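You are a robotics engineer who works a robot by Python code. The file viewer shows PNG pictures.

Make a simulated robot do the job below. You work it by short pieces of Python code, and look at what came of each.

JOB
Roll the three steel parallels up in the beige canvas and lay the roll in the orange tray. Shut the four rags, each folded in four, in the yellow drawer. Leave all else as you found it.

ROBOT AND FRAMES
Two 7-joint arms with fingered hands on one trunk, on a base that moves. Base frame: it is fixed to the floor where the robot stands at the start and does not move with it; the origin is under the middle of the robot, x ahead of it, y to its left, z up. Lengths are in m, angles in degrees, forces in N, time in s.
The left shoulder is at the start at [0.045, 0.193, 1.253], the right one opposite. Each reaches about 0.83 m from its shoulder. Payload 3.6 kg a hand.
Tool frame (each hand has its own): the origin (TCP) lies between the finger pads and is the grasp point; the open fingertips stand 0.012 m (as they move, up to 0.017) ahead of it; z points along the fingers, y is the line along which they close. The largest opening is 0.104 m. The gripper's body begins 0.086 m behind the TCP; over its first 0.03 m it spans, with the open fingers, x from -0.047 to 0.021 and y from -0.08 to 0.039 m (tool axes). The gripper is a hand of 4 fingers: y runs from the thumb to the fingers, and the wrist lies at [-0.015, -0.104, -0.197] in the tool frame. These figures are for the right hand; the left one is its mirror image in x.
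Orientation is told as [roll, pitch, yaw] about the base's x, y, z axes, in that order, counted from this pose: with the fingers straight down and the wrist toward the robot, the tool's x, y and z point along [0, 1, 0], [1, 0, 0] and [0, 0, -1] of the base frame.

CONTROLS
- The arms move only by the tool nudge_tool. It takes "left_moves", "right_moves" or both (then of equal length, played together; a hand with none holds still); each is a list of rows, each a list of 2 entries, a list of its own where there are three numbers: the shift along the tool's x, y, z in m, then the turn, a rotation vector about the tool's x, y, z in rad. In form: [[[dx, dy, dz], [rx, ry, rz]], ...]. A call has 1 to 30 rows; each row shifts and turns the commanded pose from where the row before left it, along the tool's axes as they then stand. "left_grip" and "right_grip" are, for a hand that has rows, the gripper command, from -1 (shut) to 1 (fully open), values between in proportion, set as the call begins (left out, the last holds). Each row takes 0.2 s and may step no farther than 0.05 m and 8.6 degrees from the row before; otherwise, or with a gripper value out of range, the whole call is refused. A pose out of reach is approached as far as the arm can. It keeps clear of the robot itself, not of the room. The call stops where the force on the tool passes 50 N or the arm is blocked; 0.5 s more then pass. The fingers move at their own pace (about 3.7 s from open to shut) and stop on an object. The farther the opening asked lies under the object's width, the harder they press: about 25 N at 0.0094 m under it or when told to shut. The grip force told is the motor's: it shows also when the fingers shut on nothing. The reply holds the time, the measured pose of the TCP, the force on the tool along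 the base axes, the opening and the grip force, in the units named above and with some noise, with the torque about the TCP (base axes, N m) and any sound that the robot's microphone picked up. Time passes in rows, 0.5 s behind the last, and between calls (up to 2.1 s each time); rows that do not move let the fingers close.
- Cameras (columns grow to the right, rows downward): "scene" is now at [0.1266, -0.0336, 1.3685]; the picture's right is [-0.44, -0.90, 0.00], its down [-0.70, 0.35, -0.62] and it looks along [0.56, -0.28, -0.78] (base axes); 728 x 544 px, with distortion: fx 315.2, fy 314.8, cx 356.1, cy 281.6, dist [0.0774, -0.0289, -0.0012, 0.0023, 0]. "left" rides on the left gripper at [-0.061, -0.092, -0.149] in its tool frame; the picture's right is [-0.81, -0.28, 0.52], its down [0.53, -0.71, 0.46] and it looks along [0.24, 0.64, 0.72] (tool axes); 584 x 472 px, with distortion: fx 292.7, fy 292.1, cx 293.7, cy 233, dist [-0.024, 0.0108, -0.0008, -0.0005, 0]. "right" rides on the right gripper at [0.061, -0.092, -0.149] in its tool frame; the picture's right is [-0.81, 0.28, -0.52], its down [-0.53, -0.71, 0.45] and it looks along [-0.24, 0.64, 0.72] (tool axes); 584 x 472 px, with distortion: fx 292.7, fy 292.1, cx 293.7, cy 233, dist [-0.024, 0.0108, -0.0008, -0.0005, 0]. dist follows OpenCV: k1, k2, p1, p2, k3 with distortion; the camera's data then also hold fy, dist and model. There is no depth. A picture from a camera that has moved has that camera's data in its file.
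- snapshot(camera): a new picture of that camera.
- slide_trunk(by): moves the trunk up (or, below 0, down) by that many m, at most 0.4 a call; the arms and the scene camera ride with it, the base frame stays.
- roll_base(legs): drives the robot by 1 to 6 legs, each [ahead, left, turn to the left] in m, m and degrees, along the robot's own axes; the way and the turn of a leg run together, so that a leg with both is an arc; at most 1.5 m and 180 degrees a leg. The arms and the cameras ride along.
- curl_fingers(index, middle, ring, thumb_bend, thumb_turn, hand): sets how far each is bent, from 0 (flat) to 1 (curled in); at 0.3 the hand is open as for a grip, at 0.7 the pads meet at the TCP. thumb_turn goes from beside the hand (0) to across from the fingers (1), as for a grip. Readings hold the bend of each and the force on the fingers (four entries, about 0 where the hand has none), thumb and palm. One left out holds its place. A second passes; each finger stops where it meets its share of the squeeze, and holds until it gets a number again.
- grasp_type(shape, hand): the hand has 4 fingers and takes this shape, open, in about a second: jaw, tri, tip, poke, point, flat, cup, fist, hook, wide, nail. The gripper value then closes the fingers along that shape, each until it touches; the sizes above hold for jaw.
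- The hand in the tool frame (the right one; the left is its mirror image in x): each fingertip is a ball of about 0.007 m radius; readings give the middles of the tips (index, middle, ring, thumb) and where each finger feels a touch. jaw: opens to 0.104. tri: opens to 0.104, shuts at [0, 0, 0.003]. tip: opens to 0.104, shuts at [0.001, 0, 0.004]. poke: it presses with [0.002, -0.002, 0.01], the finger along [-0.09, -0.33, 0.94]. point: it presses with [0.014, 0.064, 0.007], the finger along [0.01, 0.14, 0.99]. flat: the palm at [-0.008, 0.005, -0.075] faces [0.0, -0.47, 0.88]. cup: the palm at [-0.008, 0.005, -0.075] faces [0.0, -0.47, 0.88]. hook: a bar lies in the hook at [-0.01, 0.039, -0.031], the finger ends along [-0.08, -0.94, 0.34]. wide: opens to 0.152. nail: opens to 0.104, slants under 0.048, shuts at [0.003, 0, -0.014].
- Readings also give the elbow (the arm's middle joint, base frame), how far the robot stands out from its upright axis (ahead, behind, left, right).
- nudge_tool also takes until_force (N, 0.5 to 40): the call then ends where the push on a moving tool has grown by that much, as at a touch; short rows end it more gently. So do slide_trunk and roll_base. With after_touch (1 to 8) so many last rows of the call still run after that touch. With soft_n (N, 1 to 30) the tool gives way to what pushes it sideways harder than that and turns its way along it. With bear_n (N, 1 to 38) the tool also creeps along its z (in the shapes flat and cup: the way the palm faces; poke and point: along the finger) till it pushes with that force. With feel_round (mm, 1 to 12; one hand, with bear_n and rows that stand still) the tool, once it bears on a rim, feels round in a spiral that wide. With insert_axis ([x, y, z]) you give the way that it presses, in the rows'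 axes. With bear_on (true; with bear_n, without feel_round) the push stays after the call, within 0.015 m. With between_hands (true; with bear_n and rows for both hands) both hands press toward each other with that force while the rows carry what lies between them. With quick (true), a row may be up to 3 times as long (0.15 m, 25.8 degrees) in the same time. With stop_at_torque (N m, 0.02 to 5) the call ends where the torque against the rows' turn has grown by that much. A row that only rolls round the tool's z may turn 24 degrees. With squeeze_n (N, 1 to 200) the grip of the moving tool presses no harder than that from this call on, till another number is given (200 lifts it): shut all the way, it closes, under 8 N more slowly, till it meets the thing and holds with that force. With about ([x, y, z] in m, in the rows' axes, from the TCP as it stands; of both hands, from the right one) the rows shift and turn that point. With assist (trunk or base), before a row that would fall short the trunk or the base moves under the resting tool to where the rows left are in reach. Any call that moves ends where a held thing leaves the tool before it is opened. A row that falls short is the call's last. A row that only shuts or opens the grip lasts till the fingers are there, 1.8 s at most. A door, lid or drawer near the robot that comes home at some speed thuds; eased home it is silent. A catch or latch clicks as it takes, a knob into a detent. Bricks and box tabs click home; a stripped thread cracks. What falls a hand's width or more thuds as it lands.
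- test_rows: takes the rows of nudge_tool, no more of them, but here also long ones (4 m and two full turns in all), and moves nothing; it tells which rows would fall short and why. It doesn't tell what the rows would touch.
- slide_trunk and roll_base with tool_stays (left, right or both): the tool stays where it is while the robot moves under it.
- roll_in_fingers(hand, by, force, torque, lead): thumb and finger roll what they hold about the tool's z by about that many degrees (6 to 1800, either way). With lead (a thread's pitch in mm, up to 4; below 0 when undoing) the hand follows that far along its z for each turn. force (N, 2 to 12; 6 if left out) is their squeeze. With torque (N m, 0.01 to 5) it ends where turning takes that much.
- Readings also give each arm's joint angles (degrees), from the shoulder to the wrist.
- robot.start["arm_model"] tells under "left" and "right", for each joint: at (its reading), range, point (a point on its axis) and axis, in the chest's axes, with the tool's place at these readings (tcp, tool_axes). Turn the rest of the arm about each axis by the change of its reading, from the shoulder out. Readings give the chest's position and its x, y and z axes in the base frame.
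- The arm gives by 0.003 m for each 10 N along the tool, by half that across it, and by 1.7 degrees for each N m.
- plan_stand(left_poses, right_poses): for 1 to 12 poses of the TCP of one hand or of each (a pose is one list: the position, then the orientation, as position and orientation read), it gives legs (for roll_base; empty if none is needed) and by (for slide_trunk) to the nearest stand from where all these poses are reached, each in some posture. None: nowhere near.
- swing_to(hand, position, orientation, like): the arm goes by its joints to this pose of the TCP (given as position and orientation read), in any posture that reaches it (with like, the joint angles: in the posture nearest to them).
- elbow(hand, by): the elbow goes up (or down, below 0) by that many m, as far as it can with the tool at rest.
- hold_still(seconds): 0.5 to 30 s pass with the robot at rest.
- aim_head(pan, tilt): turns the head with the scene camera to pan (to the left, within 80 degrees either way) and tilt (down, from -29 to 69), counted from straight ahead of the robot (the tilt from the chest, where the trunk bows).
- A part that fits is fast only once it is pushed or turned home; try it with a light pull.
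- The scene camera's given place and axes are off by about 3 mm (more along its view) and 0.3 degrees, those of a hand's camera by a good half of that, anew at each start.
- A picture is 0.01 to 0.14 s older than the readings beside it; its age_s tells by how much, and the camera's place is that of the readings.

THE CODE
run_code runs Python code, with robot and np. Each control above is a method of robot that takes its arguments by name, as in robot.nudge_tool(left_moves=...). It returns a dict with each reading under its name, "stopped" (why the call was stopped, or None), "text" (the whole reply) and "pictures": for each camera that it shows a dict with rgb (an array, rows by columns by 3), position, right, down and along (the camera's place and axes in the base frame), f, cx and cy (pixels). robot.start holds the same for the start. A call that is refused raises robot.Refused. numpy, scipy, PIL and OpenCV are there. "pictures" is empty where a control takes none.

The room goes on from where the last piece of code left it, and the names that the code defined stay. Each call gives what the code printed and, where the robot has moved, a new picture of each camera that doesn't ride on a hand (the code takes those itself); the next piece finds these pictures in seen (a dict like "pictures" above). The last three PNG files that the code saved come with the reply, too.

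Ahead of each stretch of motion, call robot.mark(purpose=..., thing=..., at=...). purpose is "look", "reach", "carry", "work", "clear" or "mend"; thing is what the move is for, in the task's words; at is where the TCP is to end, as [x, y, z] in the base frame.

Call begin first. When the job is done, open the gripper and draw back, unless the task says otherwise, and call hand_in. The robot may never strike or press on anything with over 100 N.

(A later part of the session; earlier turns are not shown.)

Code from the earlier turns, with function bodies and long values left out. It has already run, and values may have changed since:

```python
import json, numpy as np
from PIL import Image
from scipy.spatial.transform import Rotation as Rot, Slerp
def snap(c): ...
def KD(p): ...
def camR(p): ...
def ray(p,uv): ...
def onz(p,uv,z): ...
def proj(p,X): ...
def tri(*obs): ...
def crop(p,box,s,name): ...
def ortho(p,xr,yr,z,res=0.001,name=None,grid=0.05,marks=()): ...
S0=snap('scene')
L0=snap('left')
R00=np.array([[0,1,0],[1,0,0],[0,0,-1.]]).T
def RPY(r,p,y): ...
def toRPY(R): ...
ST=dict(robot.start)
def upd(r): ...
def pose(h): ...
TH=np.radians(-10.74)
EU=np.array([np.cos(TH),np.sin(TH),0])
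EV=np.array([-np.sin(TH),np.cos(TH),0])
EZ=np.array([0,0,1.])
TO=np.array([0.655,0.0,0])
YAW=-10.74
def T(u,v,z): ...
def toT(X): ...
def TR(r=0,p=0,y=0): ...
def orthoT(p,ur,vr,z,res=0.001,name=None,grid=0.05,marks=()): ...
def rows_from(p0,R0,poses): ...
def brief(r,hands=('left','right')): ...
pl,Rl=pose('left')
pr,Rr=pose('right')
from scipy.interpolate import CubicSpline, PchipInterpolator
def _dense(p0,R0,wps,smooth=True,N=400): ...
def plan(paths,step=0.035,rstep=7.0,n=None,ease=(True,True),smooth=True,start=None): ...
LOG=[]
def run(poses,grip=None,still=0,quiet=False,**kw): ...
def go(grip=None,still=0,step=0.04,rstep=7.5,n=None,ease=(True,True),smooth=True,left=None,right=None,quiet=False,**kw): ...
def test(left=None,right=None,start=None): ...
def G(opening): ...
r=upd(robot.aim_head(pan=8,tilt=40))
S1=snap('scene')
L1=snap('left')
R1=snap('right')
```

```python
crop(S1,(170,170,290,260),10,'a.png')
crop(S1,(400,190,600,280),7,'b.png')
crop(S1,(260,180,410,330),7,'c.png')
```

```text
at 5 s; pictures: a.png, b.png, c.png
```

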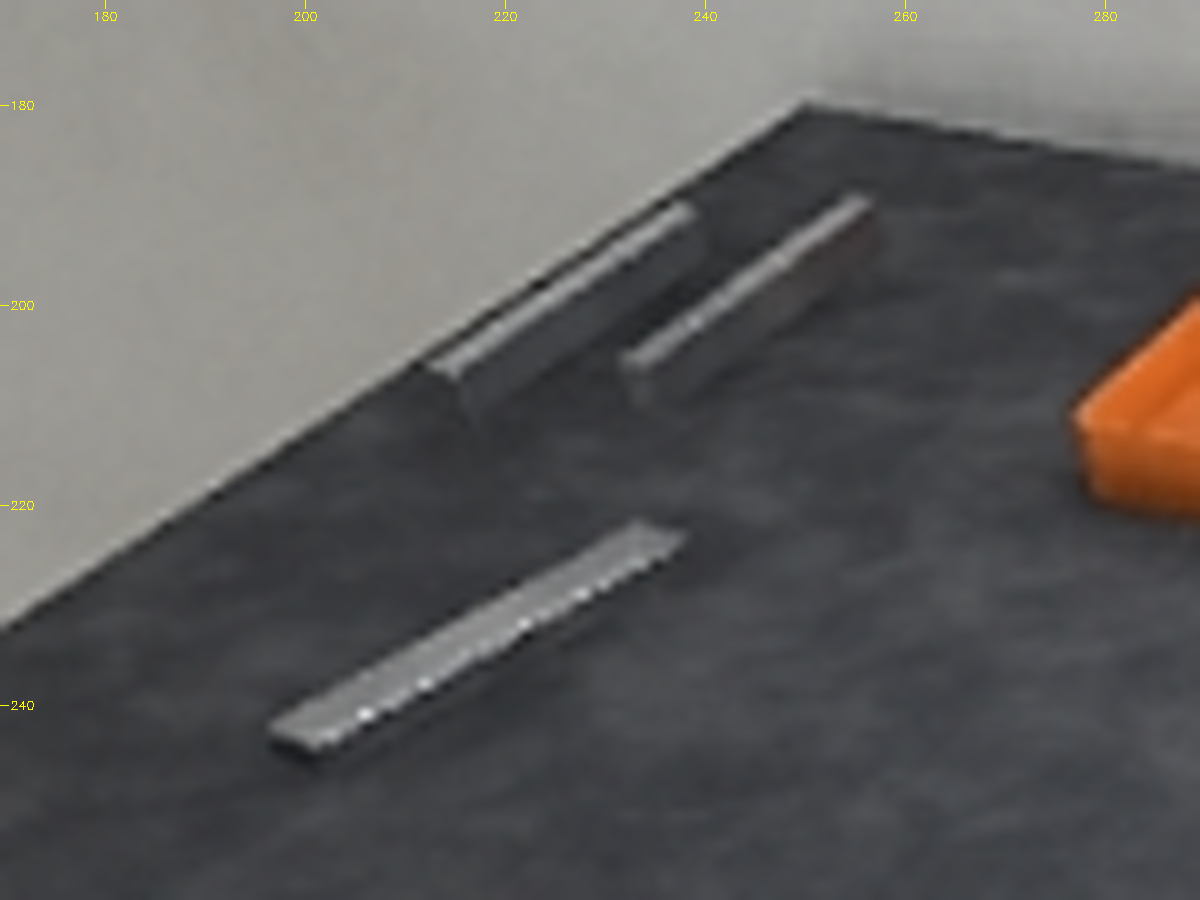

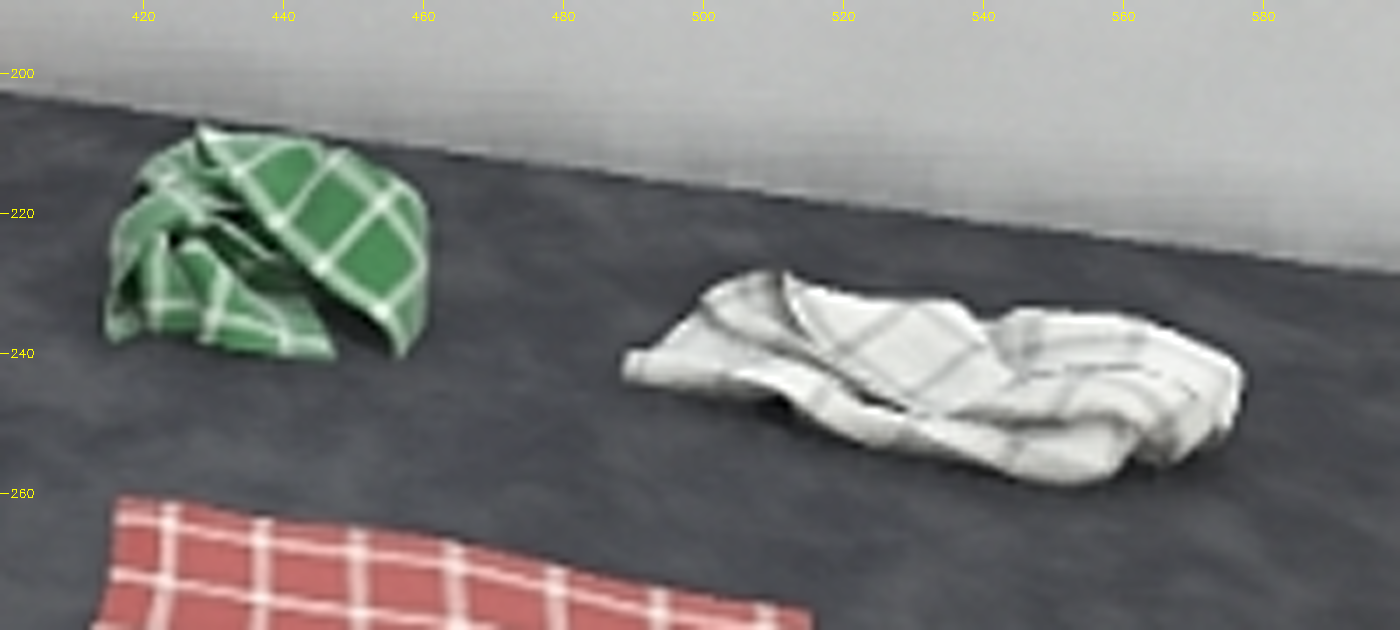

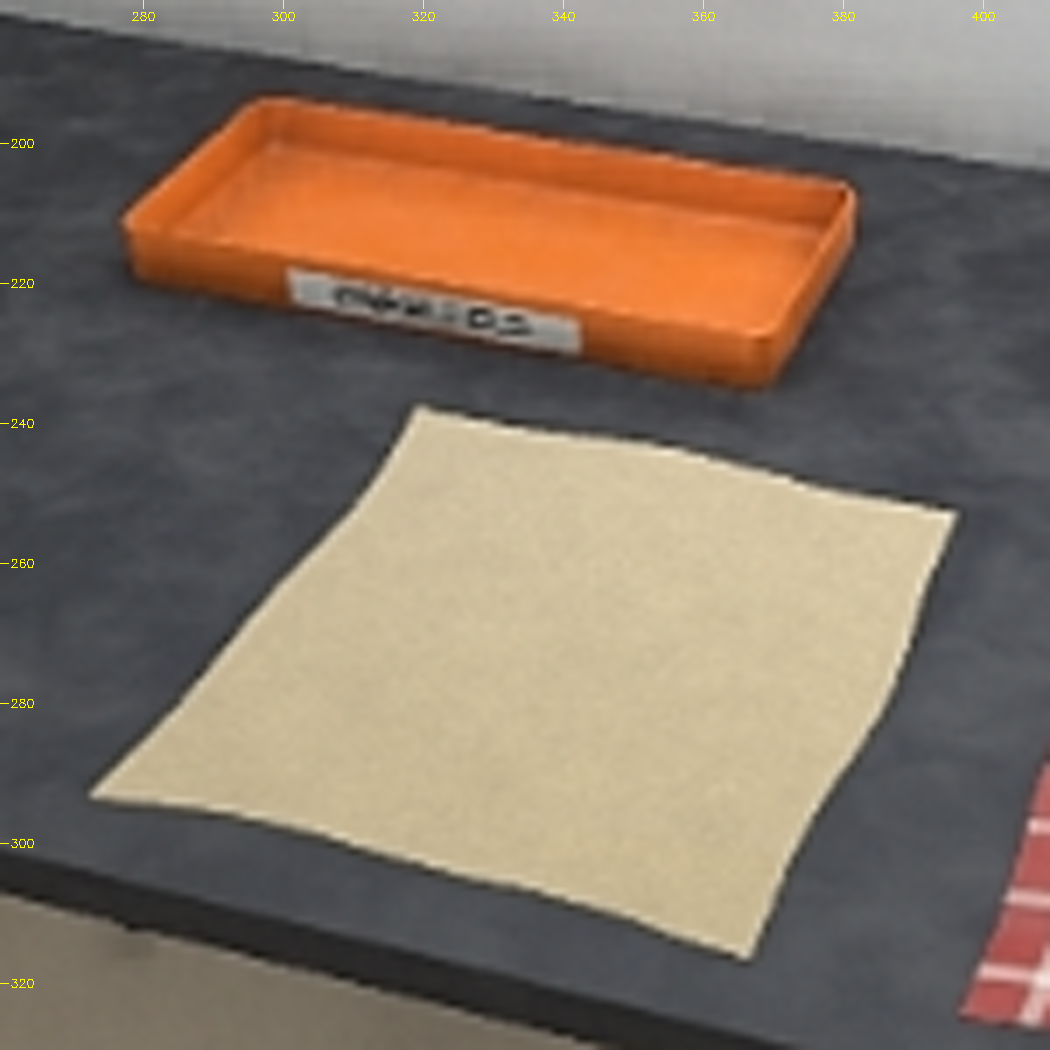

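```python
from scipy.optimize import least_squares
AM=robot.start['arm_model']
def fk(h,q,full=False):
    m=AM[h]; R=np.eye(3); t=np.zeros(3); pts=[]
    for i in range(7):
        a=np.array(m['axis'][i]); a=a/np.linalg.norm(a); p=np.array(m['point'][i])
        pts.append(R@p+t)
        Q=Rot.from_rotvec(a*np.radians(q[i]-m['at'][i])).as_matrix()
        t=t+R@(p-Q@p); R=R@Q
    P=R@np.array(m['tcp'])+t; A=R@np.array(m['tool_axes']).T
    return (P,A,np.array(pts)) if full else (P,A)
def chest(): return np.array(ST['chest position']),np.array(ST['chest axes']).T
cp,cR=chest()
for h in('left','right'):
    P,A=fk(h,ST[h+'_joint angles']); print(cp+cR@P,toRPY(cR@A),ST[h+'_position'])
def P6(p,R): return list(map(float,p))+list(map(float,toRPY(R)))
def tiltT(R,axis,deg): return Rot.from_rotvec(np.array(axis)*np.radians(deg)).as_matrix()@R
for tl in(0,20):
  r=robot.plan_stand(left_poses=[P6(T(0.47,0.79,0.815),tiltT(TR(0,0,-90),EV,-tl)),P6(T(0.49,0.73,0.815),tiltT(TR(0,0,-90),EV,-tl)),P6(T(0.24,0.67,0.81),TR(0,0,-95)),P6(T(0.12,0.2,0.82),TR(-tl,0,0))])
  print(r['text'])
print(toT(onz(S1,[(213,206.5),(238,190),(232.5,205.5),(255.5,189.5)],0.825)))
print(toT(onz(S1,[(196.5,243),(201.5,244.7),(233,221.5),(238,223)],0.811)))
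print(toT(onz(S1,[(216.5,211.5),(233.5,210)],0.80)))
```

```text
[0.4004 0.3598 0.9999] [  0.1113  -0.1206 -24.7277] [0.4004, 0.3601, 0.9997]
[ 0.3807 -0.3296  1.0005] [ 0.0288 -0.157  19.7971] [0.3805, -0.3298, 1.0002]
legs: [[0.6, 0.525, 0.0], [0.0, 0.0, -30.0]]
by: -0.3
legs: [[0.675, 0.45, 0.0], [0.0, 0.0, -15.0]]
by: -0.1
[[0.3705 0.786  0.825 ]
 [0.5283 0.7854 0.825 ]
 [0.4024 0.7235 0.825 ]
 [0.5575 0.7214 0.825 ]]
[[0.16   0.6922 0.811 ]
 [0.157  0.6707 0.811 ]
 [0.3192 0.6672 0.811 ]
 [0.316  0.6442 0.811 ]]
[[0.3795 0.7861 0.8   ]
 [0.412  0.7333 0.8   ]]
at 5 s; pictures: scene
```

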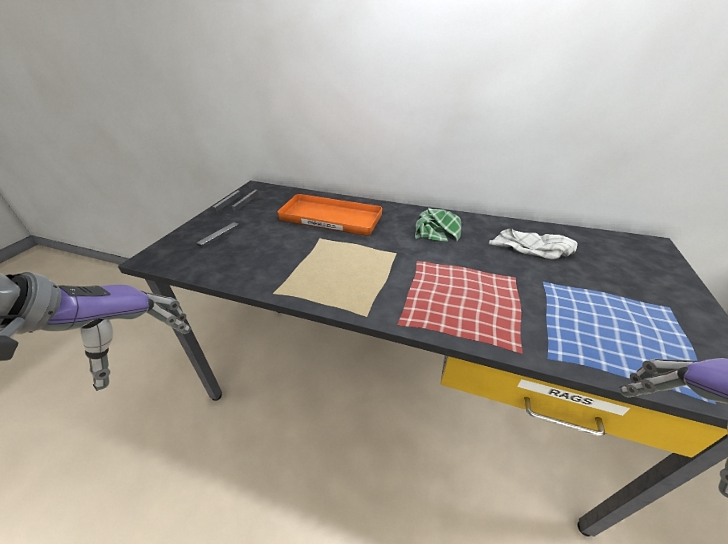

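```python
print(onz(S0,(403,531),0.1),onz(S0,(403,531),0.3),onz(S0,(403,531),0.5))
robot.mark(purpose='look',thing='room between robot and bench',at=ST['left_position'])
r=upd(robot.aim_head(pan=8,tilt=69)); print(r['head pan, tilt'])
S2=snap('scene'); print(S2['position'],S2['along'])
crop(S2,(0,0,728,544),2,'a.png')
```

```text
[ 0.0874 -0.1743  0.1   ] [ 0.0936 -0.1521  0.3   ] [ 0.0998 -0.1299  0.5   ]
[8.1, 68.7]
[0.114  0.0078 1.3483] [ 0.3589  0.0508 -0.932 ]
at 6 s; pictures: scene, a.png
```

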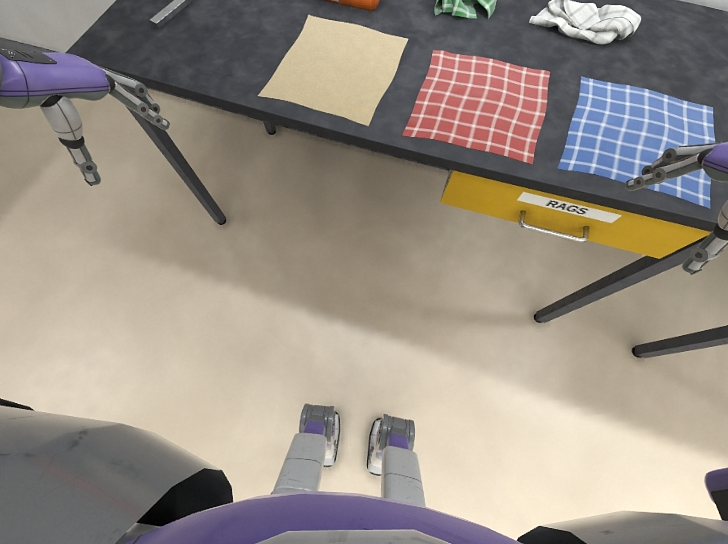

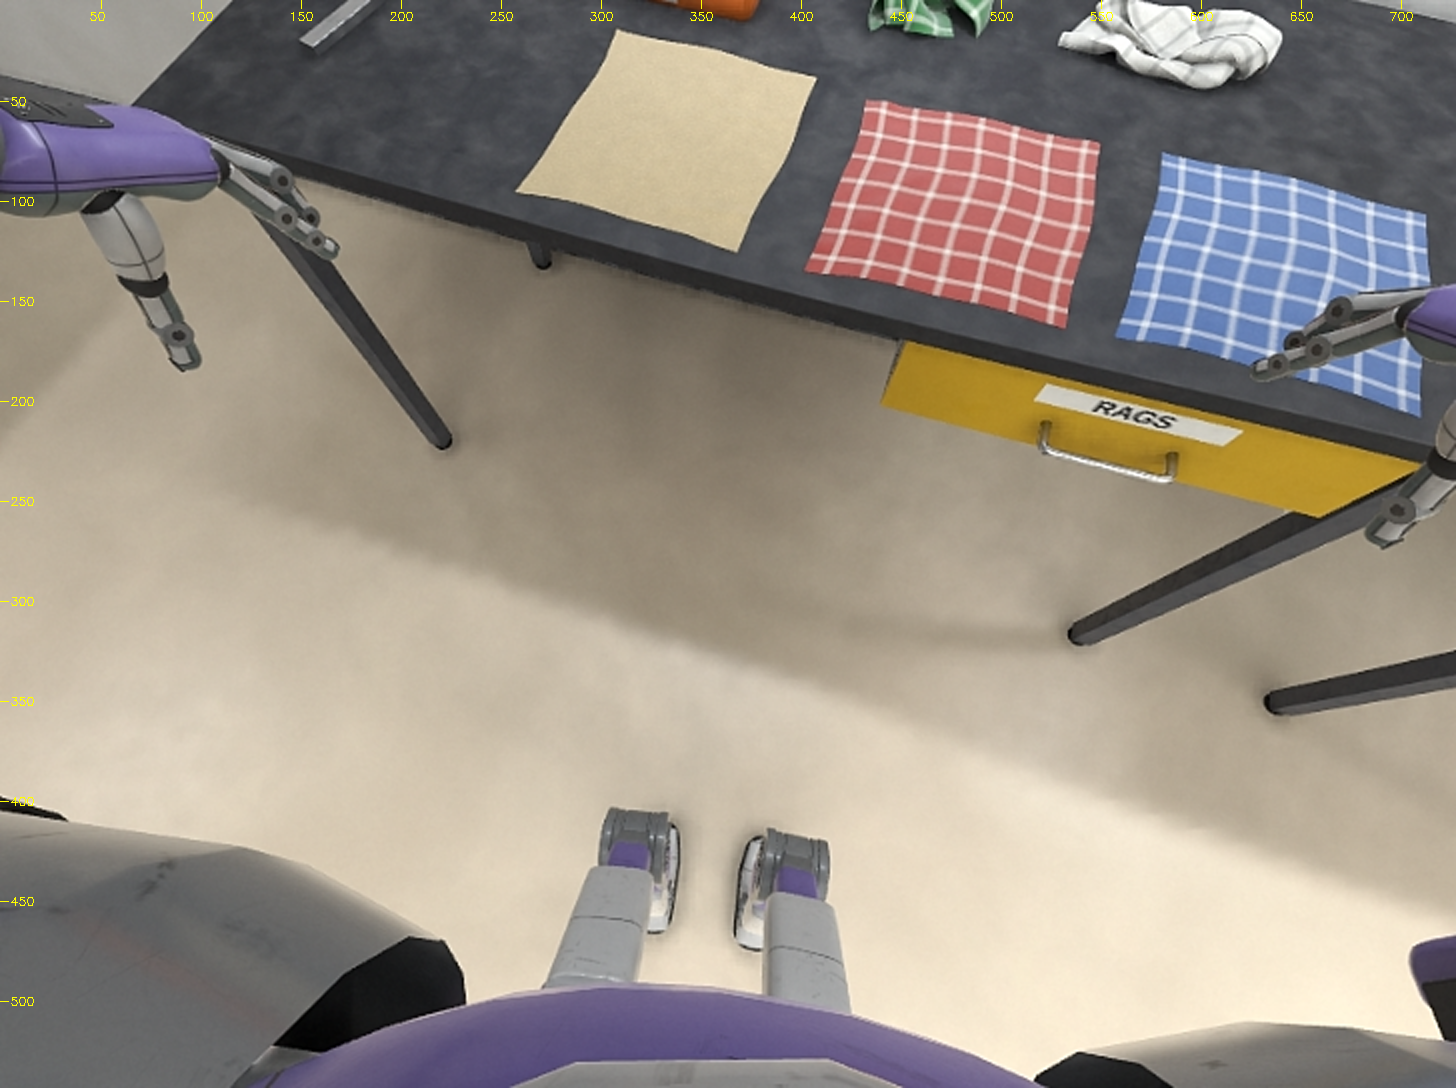

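```python
def chest_at(u,v,hd,dz=0,tilt=19.1,cx=0.0223):
    Rz=Rot.from_euler('z',YAW+hd,degrees=True).as_matrix()
    return T(u,v,0)+Rz@np.array([cx,0,1.26+dz]),Rz@Rot.from_euler('y',tilt,degrees=True).as_matrix()
def ik(h,p,R,ch=None,q0=None,w=0.0005,ref=None):
    cp,cR=ch or chest(); pt=cR.T@(np.array(p)-cp); Rt=cR.T@R
    rg=np.array(AM[h]['range']); q0=np.array(ST[h+'_joint angles'] if q0 is None else q0,float); q0=np.clip(q0,rg[:,0]+2,rg[:,1]-2)
    ref=q0 if ref is None else np.array(ref)
    def f(q):
        P,A=fk(h,q); return np.r_[(P-pt)*10,Rot.from_matrix(Rt.T@A).as_rotvec()*2,w*(q-ref)/10]
    s=least_squares(f,q0,bounds=(rg[:,0]+1,rg[:,1]-1),x_scale=30,max_nfev=60)
    P,A,pts=fk(h,s.x,True)
    return s.x.round(0),round(float(np.linalg.norm(P-pt)),4),round(float(np.degrees(Rot.from_matrix(Rt.T@A).magnitude())),1),toT(cp+cR@pts[3]).round(2)
tg={'A':(T(0.45,0.785,0.815),tiltT(TR(0,0,-90),EV,-15)),'B':(T(0.48,0.722,0.815),tiltT(TR(0,0,-90),EV,-15)),'C':(T(0.24,0.67,0.81),TR(0,0,-99)),'pl':(T(0.12,0.2,0.82),TR(0,0,0)),'pl2':(T(0.12,0.2,0.82),TR(15,0,0))}
for st in[(-0.16,0.5,0),(-0.16,0.5,-20),(-0.2,0.5,-30),(-0.16,0.6,0),(-0.16,0.6,-30)]:
    print(st)
    for k,(p,R) in tg.items(): print('  ',k,ik('left',p,R,chest_at(*st),q0=[60,50,-40,80,50,-30,0]))
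```

```text
(-0.16, 0.5, 0)
   A (array([  81.,   23.,  -58.,   11.,  108.,  -69., -125.]), 0.0071, 2.1, array([0.15, 0.79, 1.13]))
   B (array([  82.,   16.,  -56.,   11.,  102.,  -64., -120.]), 0.0122, 3.5, array([0.16, 0.76, 1.13]))
   C (array([ 51.,  46., -50.,  89.,  89., -70., -76.]), 0.0, 0.0, array([0.02, 0.9 , 1.06]))
   pl (array([ 49., -22., -90.,  74.,  -7., -90.,  90.]), 0.0199, 6.3, array([0.02, 0.55, 1.01]))
   pl2 (array([ 48., -22., -90.,  75.,  -8., -95.,  82.]), 0.0427, 13.6, array([0.02, 0.55, 1.01]))
(-0.16, 0.5, -20)
   A (array([  49.,   54.,  -27.,   47.,  103.,  -68., -110.]), 0.0, 0.0, array([0.14, 0.86, 1.1 ]))
   B (array([  57.,   48.,  -33.,   44.,   98.,  -65., -105.]), 0.0, 0.0, array([0.17, 0.82, 1.09]))
   C (array([ 26.,  74., -40., 102., 106., -47., -78.]), 0.0, 0.0, array([0.08, 0.93, 1.15]))
   pl (array([ 43., -19., -70.,  74., -21., -99.,  86.]), 0.0, 0.0, array([0.02, 0.5 , 1.  ]))
   pl2 (array([  64.,  -22.,  -90.,   63.,   12., -106.,   97.]), 0.0094, 3.0, array([0.08, 0.46, 1.06]))
(-0.2, 0.5, -30)
   A (array([  46.,   57.,  -17.,   33.,  104.,  -71., -119.]), 0.0, 0.0, array([0.15, 0.82, 1.11]))
   B (array([  55.,   49.,  -14.,   30.,   91.,  -71., -114.]), 0.0, 0.0, array([0.17, 0.77, 1.1 ]))
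   C (array([ 20.,  85., -44.,  98., 129., -37., -94.]), 0.0, 0.0, array([0.1, 0.9, 1.2]))
   pl (array([  46.,  -10.,  -61.,   80.,  -18., -101.,   86.]), 0.0, 0.0, array([0.02, 0.5 , 0.99]))
   pl2 (array([  54.,  -18.,  -64.,   62.,  -13., -107.,   82.]), 0.0, 0.0, array([0.03, 0.45, 1.03]))
(-0.16, 0.6, 0)
   A (array([  72.,   18.,  -35.,   31.,   79.,  -68., -106.]), 0.0, 0.0, array([0.14, 0.88, 1.09]))
   B (array([  82.,    7.,  -54.,   11.,   96.,  -60., -112.]), 0.0057, 1.6, array([0.17, 0.81, 1.13]))
   C (array([ 56.,  36., -59.,  91.,  82., -66., -63.]), 0.0, 0.0, array([0.05, 0.96, 1.05]))
   pl (array([ 49., -22., -90.,  72.,  -8., -74.,  93.]), 0.0691, 19.9, array([0.02, 0.65, 1.01]))
   pl2 (array([ 48., -22., -90.,  73.,  -9., -80.,  85.]), 0.0902, 27.4, array([0.02, 0.65, 1.01]))
(-0.16, 0.6, -30)
   A (array([ 32.,  68., -32.,  70., 115., -46., -96.]), 0.0, 0.0, array([0.16, 0.96, 1.13]))
   B (array([ 44.,  58., -35.,  65., 102., -50., -88.]), 0.0, 0.0, array([0.18, 0.92, 1.1 ]))
   C (array([ 29.,  76., -50., 111.,  95., -34., -57.]), 0.0, 0.0, array([0.15, 0.99, 1.16]))
   pl (array([ 71., -22., -90.,  54.,  18., -91., 111.]), 0.0105, 3.3, array([0.09, 0.51, 1.08]))
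   pl2 (array([ 73., -22., -90.,  53.,  23., -95., 102.]), 0.0325, 10.4, array([0.09, 0.51, 1.09]))
at 6 s; pictures: none, as the robot has not moved
```

```python
def base(): 
    x,y,h=ST['robot x, y, heading']; t=toT([x,y,0]); return t[0],t[1],h-YAW
def leg_to(u,v,hd,frm=None):
    x,y,h=frm or ST['robot x, y, heading']; g=T(u,v,0); th=np.radians(YAW+hd-h); c,s=np.cos(np.radians(h)),np.sin(np.radians(h))
    d=np.array([[c,s],[-s,c]])@(g[:2]-[x,y])
    V=np.eye(2) if abs(th)<1e-4 else np.array([[np.sin(th),np.cos(th)-1],[1-np.cos(th),np.sin(th)]])/th
    a=np.linalg.solve(V,d); return [float(a[0]),float(a[1]),float(np.degrees(th))]
def drive(u,v,hd=0,**kw):
    r=upd(robot.roll_base(legs=[leg_to(u,v,hd)],**kw)); brief(r); print('base',np.round(base(),3),'out',r['stands out']); return r
def look_at(X,tilt=None):
    cp,cR=chest(); hp=cp+cR@np.array([0.06,0,0.13]); d=np.array(X)-hp; h=np.radians(ST['robot x, y, heading'][2])
    pan=np.degrees(np.arctan2(d[1],d[0])-h); tl=np.degrees(np.arctan2(-d[2],np.hypot(d[0],d[1])))
    r=upd(robot.aim_head(pan=float(np.clip(pan,-79,79)),tilt=float(np.clip(tilt or tl,-28,69)))); print('head',r['head pan, tilt'])
print(leg_to(-0.19,0.52,-25))
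robot.mark(purpose='reach',thing='steel parallel',at=T(0.33,0.68,1.0).tolist())
drive(-0.19,0.52,-25)
look_at(T(0.28,0.48,0.8))
S3=snap('scene');L3=snap('left')
orthoT(S3,(-0.05,0.7),(0.0,0.9),0.80,res=0.0008,name='a.png')
Image.fromarray(L3['rgb']).resize((1168,944),Image.BICUBIC).save('b.png')
```

```text
[0.3725044589884152, 0.704250579514614, -35.74]
t=12.6 stopped=None
 left: T[0.3142 0.6777 0.9999] rpyT[  0.1  -0.1 -49.6] F[0.0, 0.1, -0.3] open 0.1037 gf 0.0 ff [0.0, 0.1, 0.0, 0.0, 0.0, 0.2] q[39.0, 100.3, -38.1, 119.6, 89.8, -32.6, -0.2]
 right: T[0.0054 0.0603 1.    ] rpyT[-0.  -0.1 -5.1] F[0.0, -0.2, 0.0] open 0.1037 gf 0.0 ff [0.0, 0.1, 0.0, 0.0, 0.1, 0.0] q[3.3, 129.1, -23.7, 129.3, 5.8, -6.3, 104.4]
base [ -0.203   0.519 -24.96 ] out [0.48, 0.26, 0.57, 0.52]
head [26.9, 56.9]
at 14 s; pictures: scene, a.png, b.png
```

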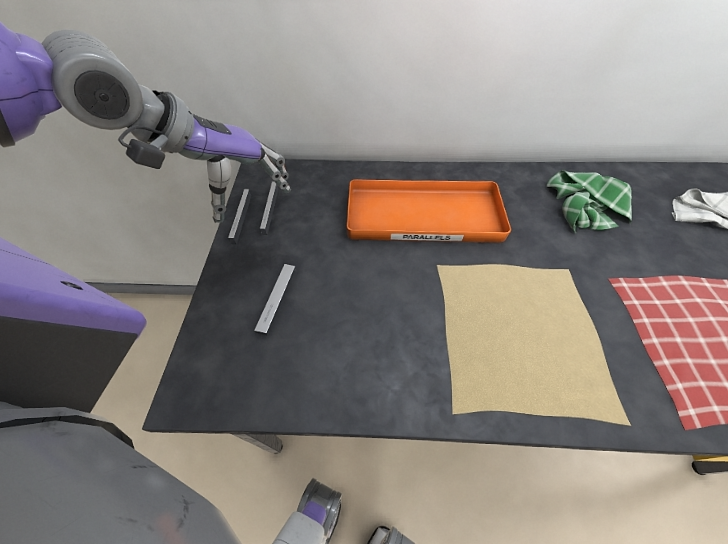

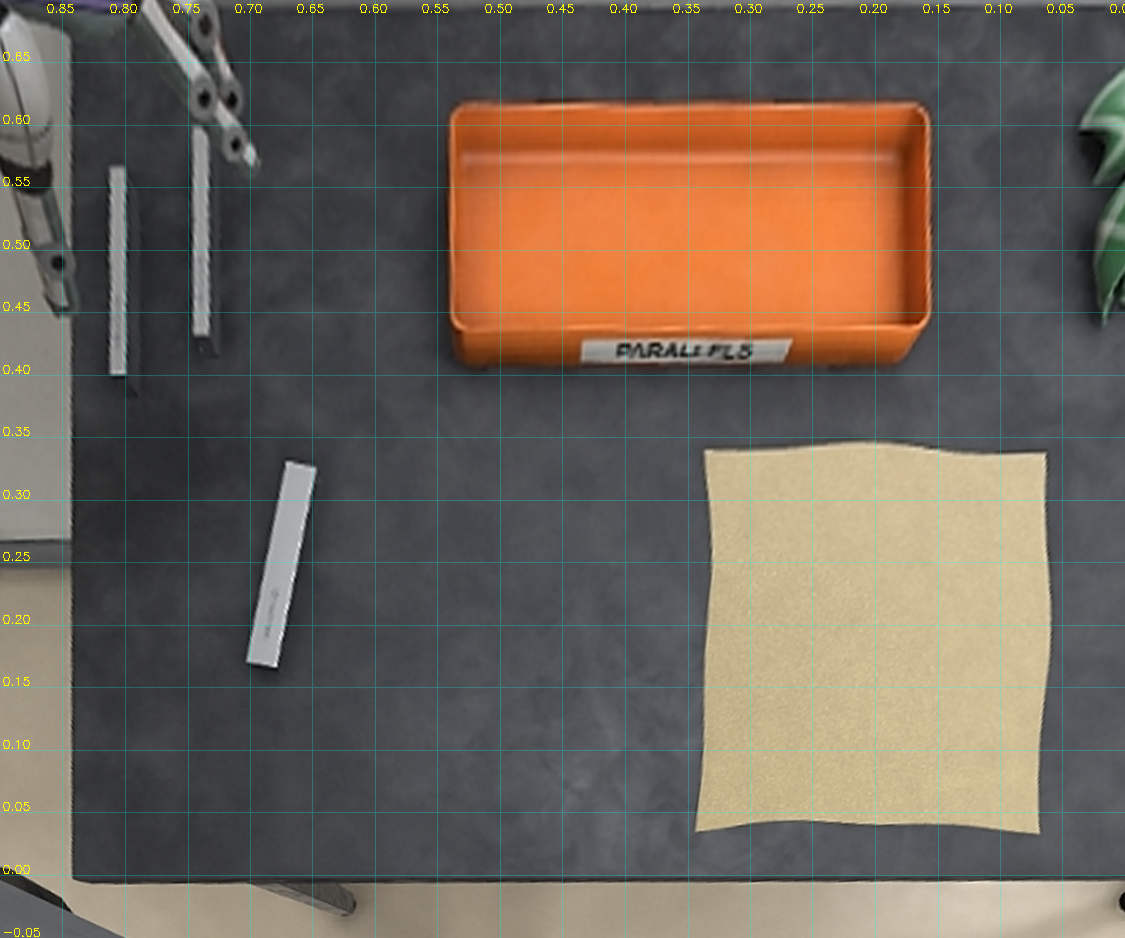

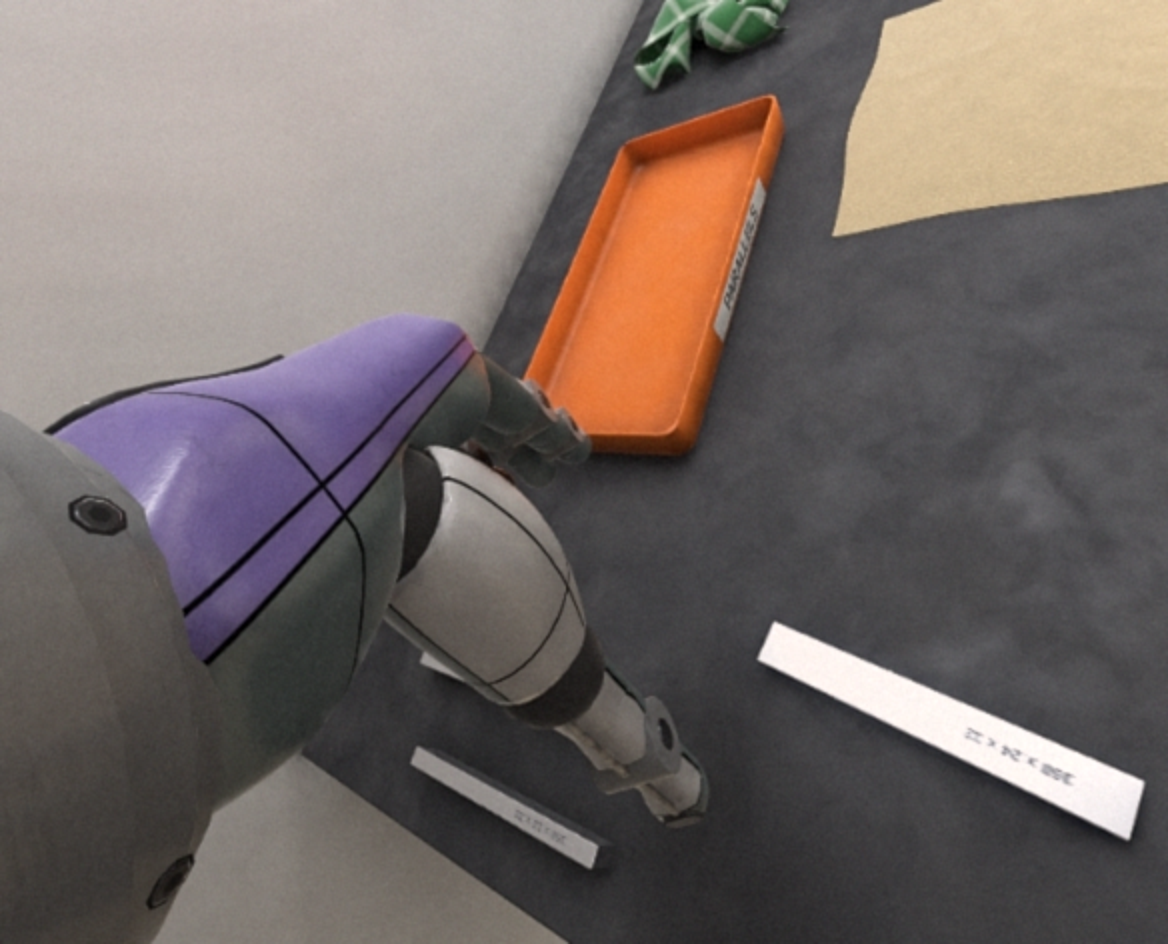

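```python
crop(S3,(215,175,315,345),7,'a.png')
crop(L3,(190,295,584,445),3,'b.png')
orthoT(L3,(0.1,0.7),(0.0,0.9),0.80,res=0.0008,name='c.png')
```

```text
at 14 s; pictures: a.png, b.png, c.png
```

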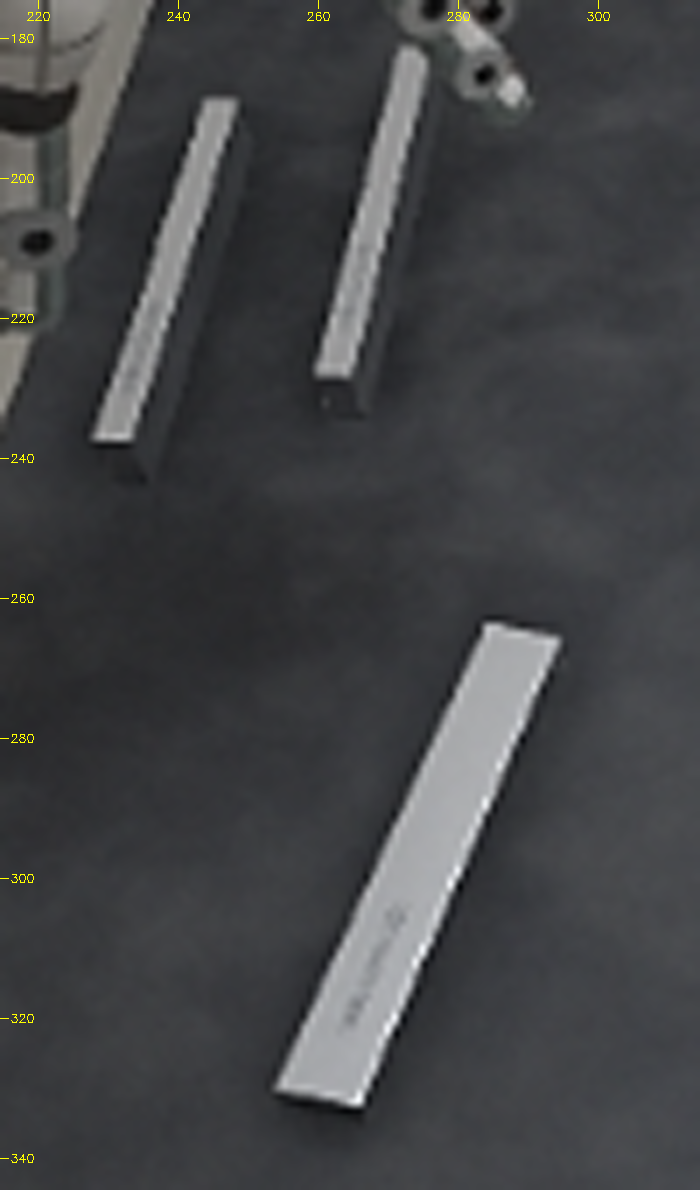

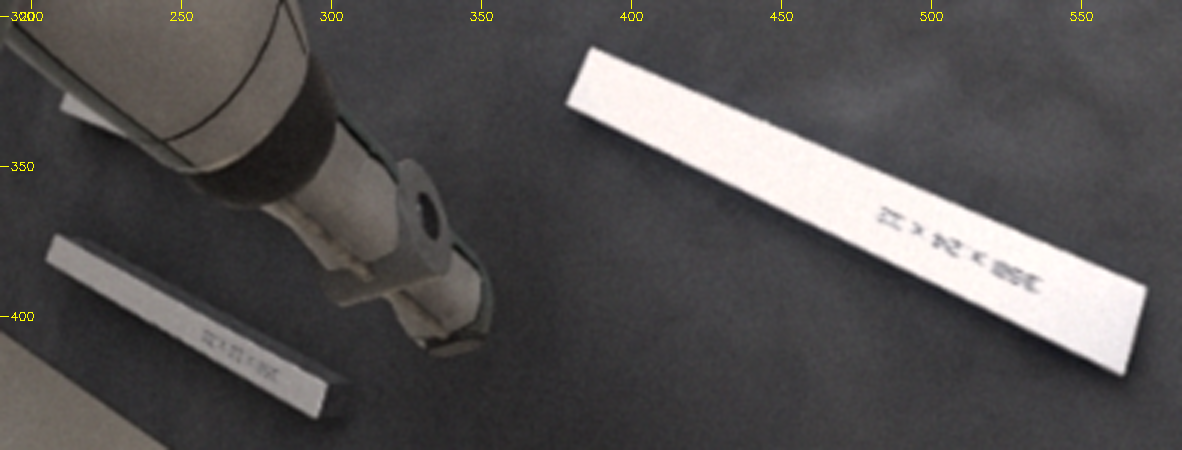

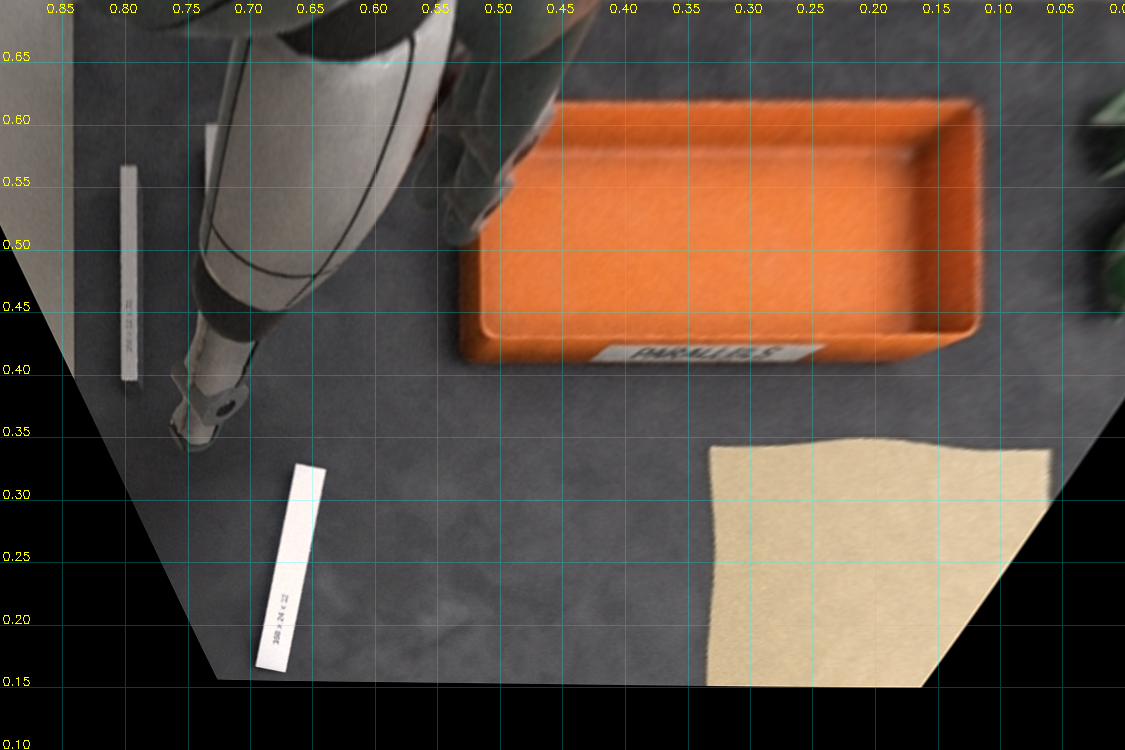

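```python
pairs={'Cfl':((283.6,263.4),(378,329)),'Cfr':((294.7,265.7),(387,310)),'Cnl':((253.6,330.3),(564.5,420)),'Cnr':((266.3,332.7),(571.7,390.3)),
'Afl':((243.6,188.5),(204.7,381.3)),'Afr':((248.7,188.5),(208.3,372.7)),'Anl':((227.7,237.5),(295.5,434)),'Anr':((233.5,237.5),(299,423)),'Bfl':((271.6,180.7),(209.5,331.5))}
for k,(a,b) in pairs.items():
    X,e=tri((S3,a),(L3,b)); print(k,toT(X),e, toT(onz(S3,a,0.812 if k[0]=='C' else 0.821)),toT(onz(L3,b,0.812 if k[0]=='C' else 0.821)))
print(toT(onz(S3,[(259.3,228.3),(265,228.3)],0.821)))
for a,b in [((437.5,265),(416.5,118)),((569.5,269.5),(442,10))]:
    X,e=tri((S3,a),(L3,b)); print('canvas',toT(X),e)
print(toT(onz(S3,[(453,414),(630.5,425),(437.5,265),(569.5,269.5)],0.80)))
crop(L3,(245,395,290,430),16,'a.png')
for tl in(10,15,20,25):
  for nm,p in(('A',T(0.459,0.787,0.812)),('B',T(0.492,0.724,0.812))):
    print(tl,nm,ik('left',p,tiltT(TR(0,0,-90),EV,-tl),q0=[60,50,-40,80,50,-30,0]))
    test(left=[(p+[0,0,0.08],tiltT(TR(0,0,-90),EV,-tl)),(p,tiltT(TR(0,0,-90),EV,-tl))])
```

```text
Cfl [0.3229 0.6666 0.8146] [0.0021, 0.0021] [0.3227 0.6685 0.812 ] [0.3256 0.6648 0.812 ]
Cfr [0.3186 0.6428 0.8128] [0.0017, 0.0017] [0.3175 0.6439 0.812 ] [0.3203 0.6416 0.812 ]
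Cnl [0.1669 0.698  0.8107] [0.002, 0.002] [0.1652 0.6991 0.812 ] [0.1683 0.6964 0.812 ]
Cnr [0.163  0.6742 0.8096] [0.0014, 0.0014] [0.1611 0.6745 0.812 ] [0.1641 0.6733 0.812 ]
Afl [0.5331 0.7954 0.8312] [0.0015, 0.0015] [0.5427 0.8011 0.821 ] [0.5457 0.7981 0.821 ]
Afr [0.5359 0.7844 0.8289] [0.001, 0.001] [0.5434 0.7885 0.821 ] [0.5453 0.7861 0.821 ]
Anl [0.3819 0.7977 0.8235] [0.0019, 0.0019] [0.3824 0.8003 0.821 ] [0.3847 0.7971 0.821 ]
Anr [0.3827 0.7863 0.8224] [0.0011, 0.0011] [0.383  0.7877 0.821 ] [0.3843 0.7859 0.821 ]
Bfl [0.5683 0.7344 0.8274] [0.0005, 0.0005] [0.5752 0.7371 0.821 ] [0.5762 0.7348 0.821 ]
[[0.4129 0.7365 0.821 ]
 [0.4135 0.7236 0.821 ]]
canvas [0.3407 0.3339 0.7998] [0.0012, 0.0012]
canvas [0.3394 0.0587 0.7973] [0.0014, 0.0014]
[[0.0347 0.3426 0.8   ]
 [0.0336 0.0689 0.8   ]
 [0.3391 0.3346 0.8   ]
 [0.3357 0.0619 0.8   ]]
10 A (array([  72.,   47.,  -50.,   11.,  114.,  -74., -123.]), 0.0043, 1.3, array([0.19, 0.79, 1.13]))
left hand would fall short: row 2 (row 2: the arm is stretched; short by 0.021 m and 0.0 degrees; the last pose is in reach with the trunk moved by -0.1 m; with assist the robot looks for a place from which the rows are in reach)
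10 B (array([  75.,   40.,  -42.,   11.,  102.,  -69., -118.]), 0.009, 2.7, array([0.2 , 0.75, 1.13]))
left hand would fall short: row 2 (row 2: the arm is stretched; short by 0.051 m and 0.0 degrees; the last pose is in reach with the trunk moved by -0.15 m; with assist the robot looks for a place from which the rows are in reach)
15 A (array([  59.,   47.,  -15.,   25.,   89.,  -74., -120.]), 0.0, 0.0, array([0.16, 0.81, 1.1 ]))
every row is in reach
15 B (array([  74.,   41.,  -50.,   11.,  112.,  -67., -122.]), 0.0023, 0.7, array([0.2 , 0.75, 1.13]))
left hand would fall short: row 2 (row 2: the arm is stretched; short by 0.01 m and 0.0 degrees; the last pose is in reach with the trunk moved by -0.1 m; with assist the robot looks for a place from which the rows are in reach)
20 A (array([  50.,   53.,  -23.,   38.,  103.,  -65., -118.]), 0.0, 0.0, array([0.14, 0.84, 1.1 ]))
every row is in reach
20 B (array([  60.,   43.,  -18.,   30.,   88.,  -66., -116.]), 0.0, 0.0, array([0.17, 0.79, 1.09]))
every row is in reach
25 A (array([  45.,   57.,  -28.,   46.,  113.,  -57., -120.]), 0.0, 0.0, array([0.12, 0.86, 1.1 ]))
every row is in reach
25 B (array([  54.,   49.,  -30.,   41.,  103.,  -56., -115.]), 0.0, 0.0, array([0.15, 0.82, 1.09]))
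every row is in reach
at 14 s; pictures: scene, a.png
```

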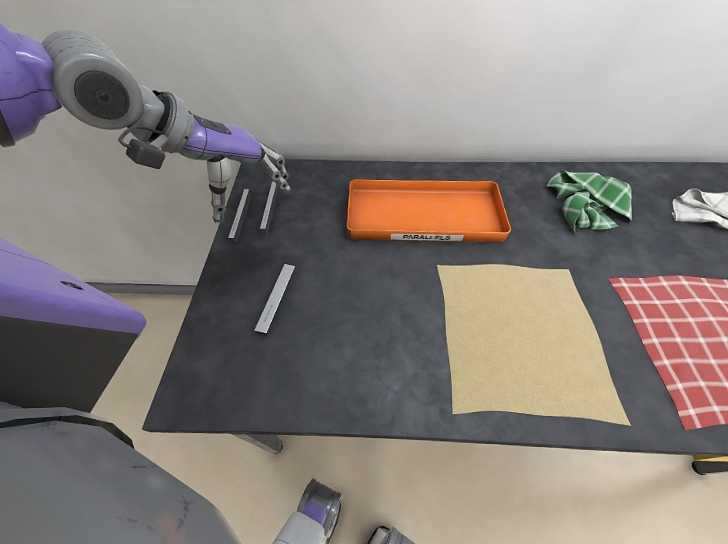

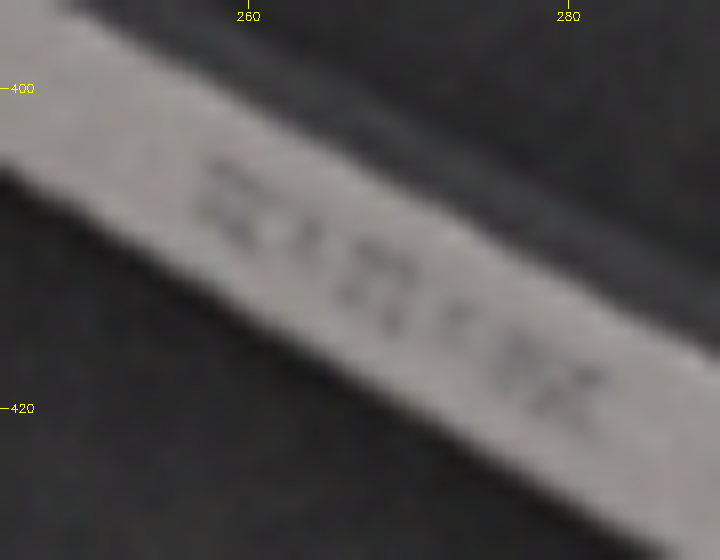

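```python
for tl in(12,15):
  Rg=tiltT(TR(0,0,-90),EV,-tl); pg=T(0.470,0.760,0.817)
  print(tl,ik('left',pg,Rg,q0=[60,50,-40,80,50,-30,0]))
  for u in(0.16,0.22):
    for yw in(90,-90):
      Rp=tiltT(Rg,EZ,yw); pp=T(u,0.205,0.82)
      print(u,yw,ik('left',pp,Rp,q0=[60,30,-40,80,50,-60,0]))
      test(left=[(pg+[0,0,0.08],Rg),(pg,Rg),(pg+[0,0,0.08],Rg),(T(0.25,0.5,0.9),tiltT(Rg,EZ,yw/2)),(pp+[0,0,0.05],Rp),(pp,Rp)])
```

```text
12 (array([  72.,   44.,  -40.,   11.,  103.,  -73., -122.]), 0.001, 0.3, array([0.19, 0.77, 1.13]))
0.16 90 (array([ 61., -22., -68.,  51.,  -6., -98.,  84.]), 0.0, 0.0, array([0.04, 0.47, 1.05]))
every row is in reach
0.16 -90 (array([  81.,  -20.,  -65.,   11.,   88.,  -84., -135.]), 0.0029, 0.9, array([0.1 , 0.45, 1.13]))
left hand would fall short: row 6 (row 6: the arm is stretched; short by 0.014 m and 0.0 degrees; the last pose is in reach with the trunk moved by -0.1 m; with assist the robot looks for a place from which the rows are in reach)
0.22 90 (array([ 68., -22., -67.,  40.,  -1., -89.,  81.]), 0.0, 0.0, array([0.06, 0.46, 1.08]))
every row is in reach
0.22 -90 (array([  84.,  -16.,  -74.,   11.,   98.,  -81., -138.]), 0.0191, 6.0, array([0.12, 0.46, 1.14]))
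left hand would fall short: row 5, 6 (row 5: the arm is stretched; short by 0.028 m and 4.0 degrees; the last pose is in reach with the trunk moved by -0.2 m; with assist the robot looks for a place from which the rows are in reach)
15 (array([  60.,   46.,  -18.,   27.,   89.,  -72., -116.]), 0.0, 0.0, array([0.17, 0.8 , 1.1 ]))
0.16 90 (array([ 74., -22., -90.,  47.,  21., -96.,  94.]), 0.001, 0.3, array([0.07, 0.45, 1.09]))
every row is in reach
0.16 -90 (array([  77.,  -19.,  -44.,   16.,   67.,  -87., -136.]), 0.0, 0.0, array([0.1 , 0.46, 1.12]))
every row is in reach
0.22 90 (array([ 78., -22., -90.,  36.,  25., -87.,  89.]), 0.0023, 0.7, array([0.08, 0.45, 1.11]))
every row is in reach
0.22 -90 (array([  83.,  -16.,  -72.,   11.,   98.,  -81., -141.]), 0.0162, 5.1, array([0.12, 0.46, 1.13]))
left hand would fall short: row 5, 6 (row 5: the arm is stretched; short by 0.021 m and 3.0 degrees; the last pose is in reach with the trunk moved by -0.05 m; with assist the robot looks for a place from which the rows are in reach)
at 14 s; pictures: scene
```

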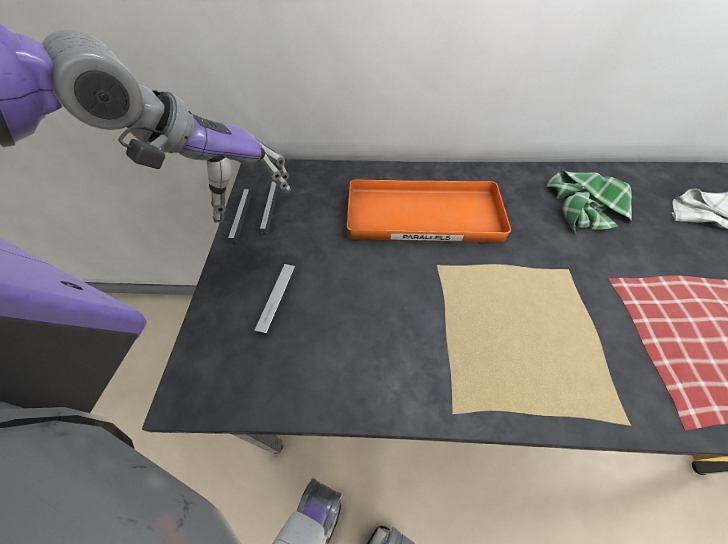

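```python
Rg=tiltT(TR(0,0,-90),EV,-16); pg=T(0.468,0.760,0.8205)
robot.mark(purpose='reach',thing='two standing steel parallels',at=pg.tolist())
r=upd(robot.grasp_type(shape='tri',hand='left')); print(r['left_fingertips'],r['left_opening'])
r=go(left=[(T(0.44,0.755,0.91),Rg),(pg-Rg[:,2]*0.04,Rg)],grip=1.0)
L4=snap('left'); S4=snap('scene')
def tips(h):
    p,R=pose(h); return p+np.array(ST[h+'_fingertips'])@R.T
print(toT(tips('left')))
orthoT(L4,(0.3,0.65),(0.62,0.88),0.824,res=0.0005,name='a.png',grid=0.02)
Image.fromarray(L4['rgb']).resize((1168,944),Image.BICUBIC).save('b.png')
```

```text
[[-0.0085, 0.0585, 0.0027], [0.009, 0.0585, 0.0035], [0.026, -0.0056, -0.0518], [-0.0001, -0.0595, 0.0022]] 0.1021
t=17.1 stopped=None
 left: T[0.4568 0.7598 0.8593] rpyT[ 16.   -0.2 -90. ] F[0.1, -0.1, -0.1] open 0.1021 gf 0.0 ff [0.1, 0.0, 0.0, 0.0, 0.0, 0.0] q[53.4, 60.1, -35.1, 51.0, 109.2, -63.9, -103.8]
  left joints allow a turn about the tool's z of: [30.0, -40.0]
[[0.4494 0.7013 0.8546]
 [0.4665 0.7013 0.8586]
 [0.4655 0.767  0.9192]
 [0.4573 0.8193 0.8569]]
at 17 s; pictures: scene, a.png, b.png
```

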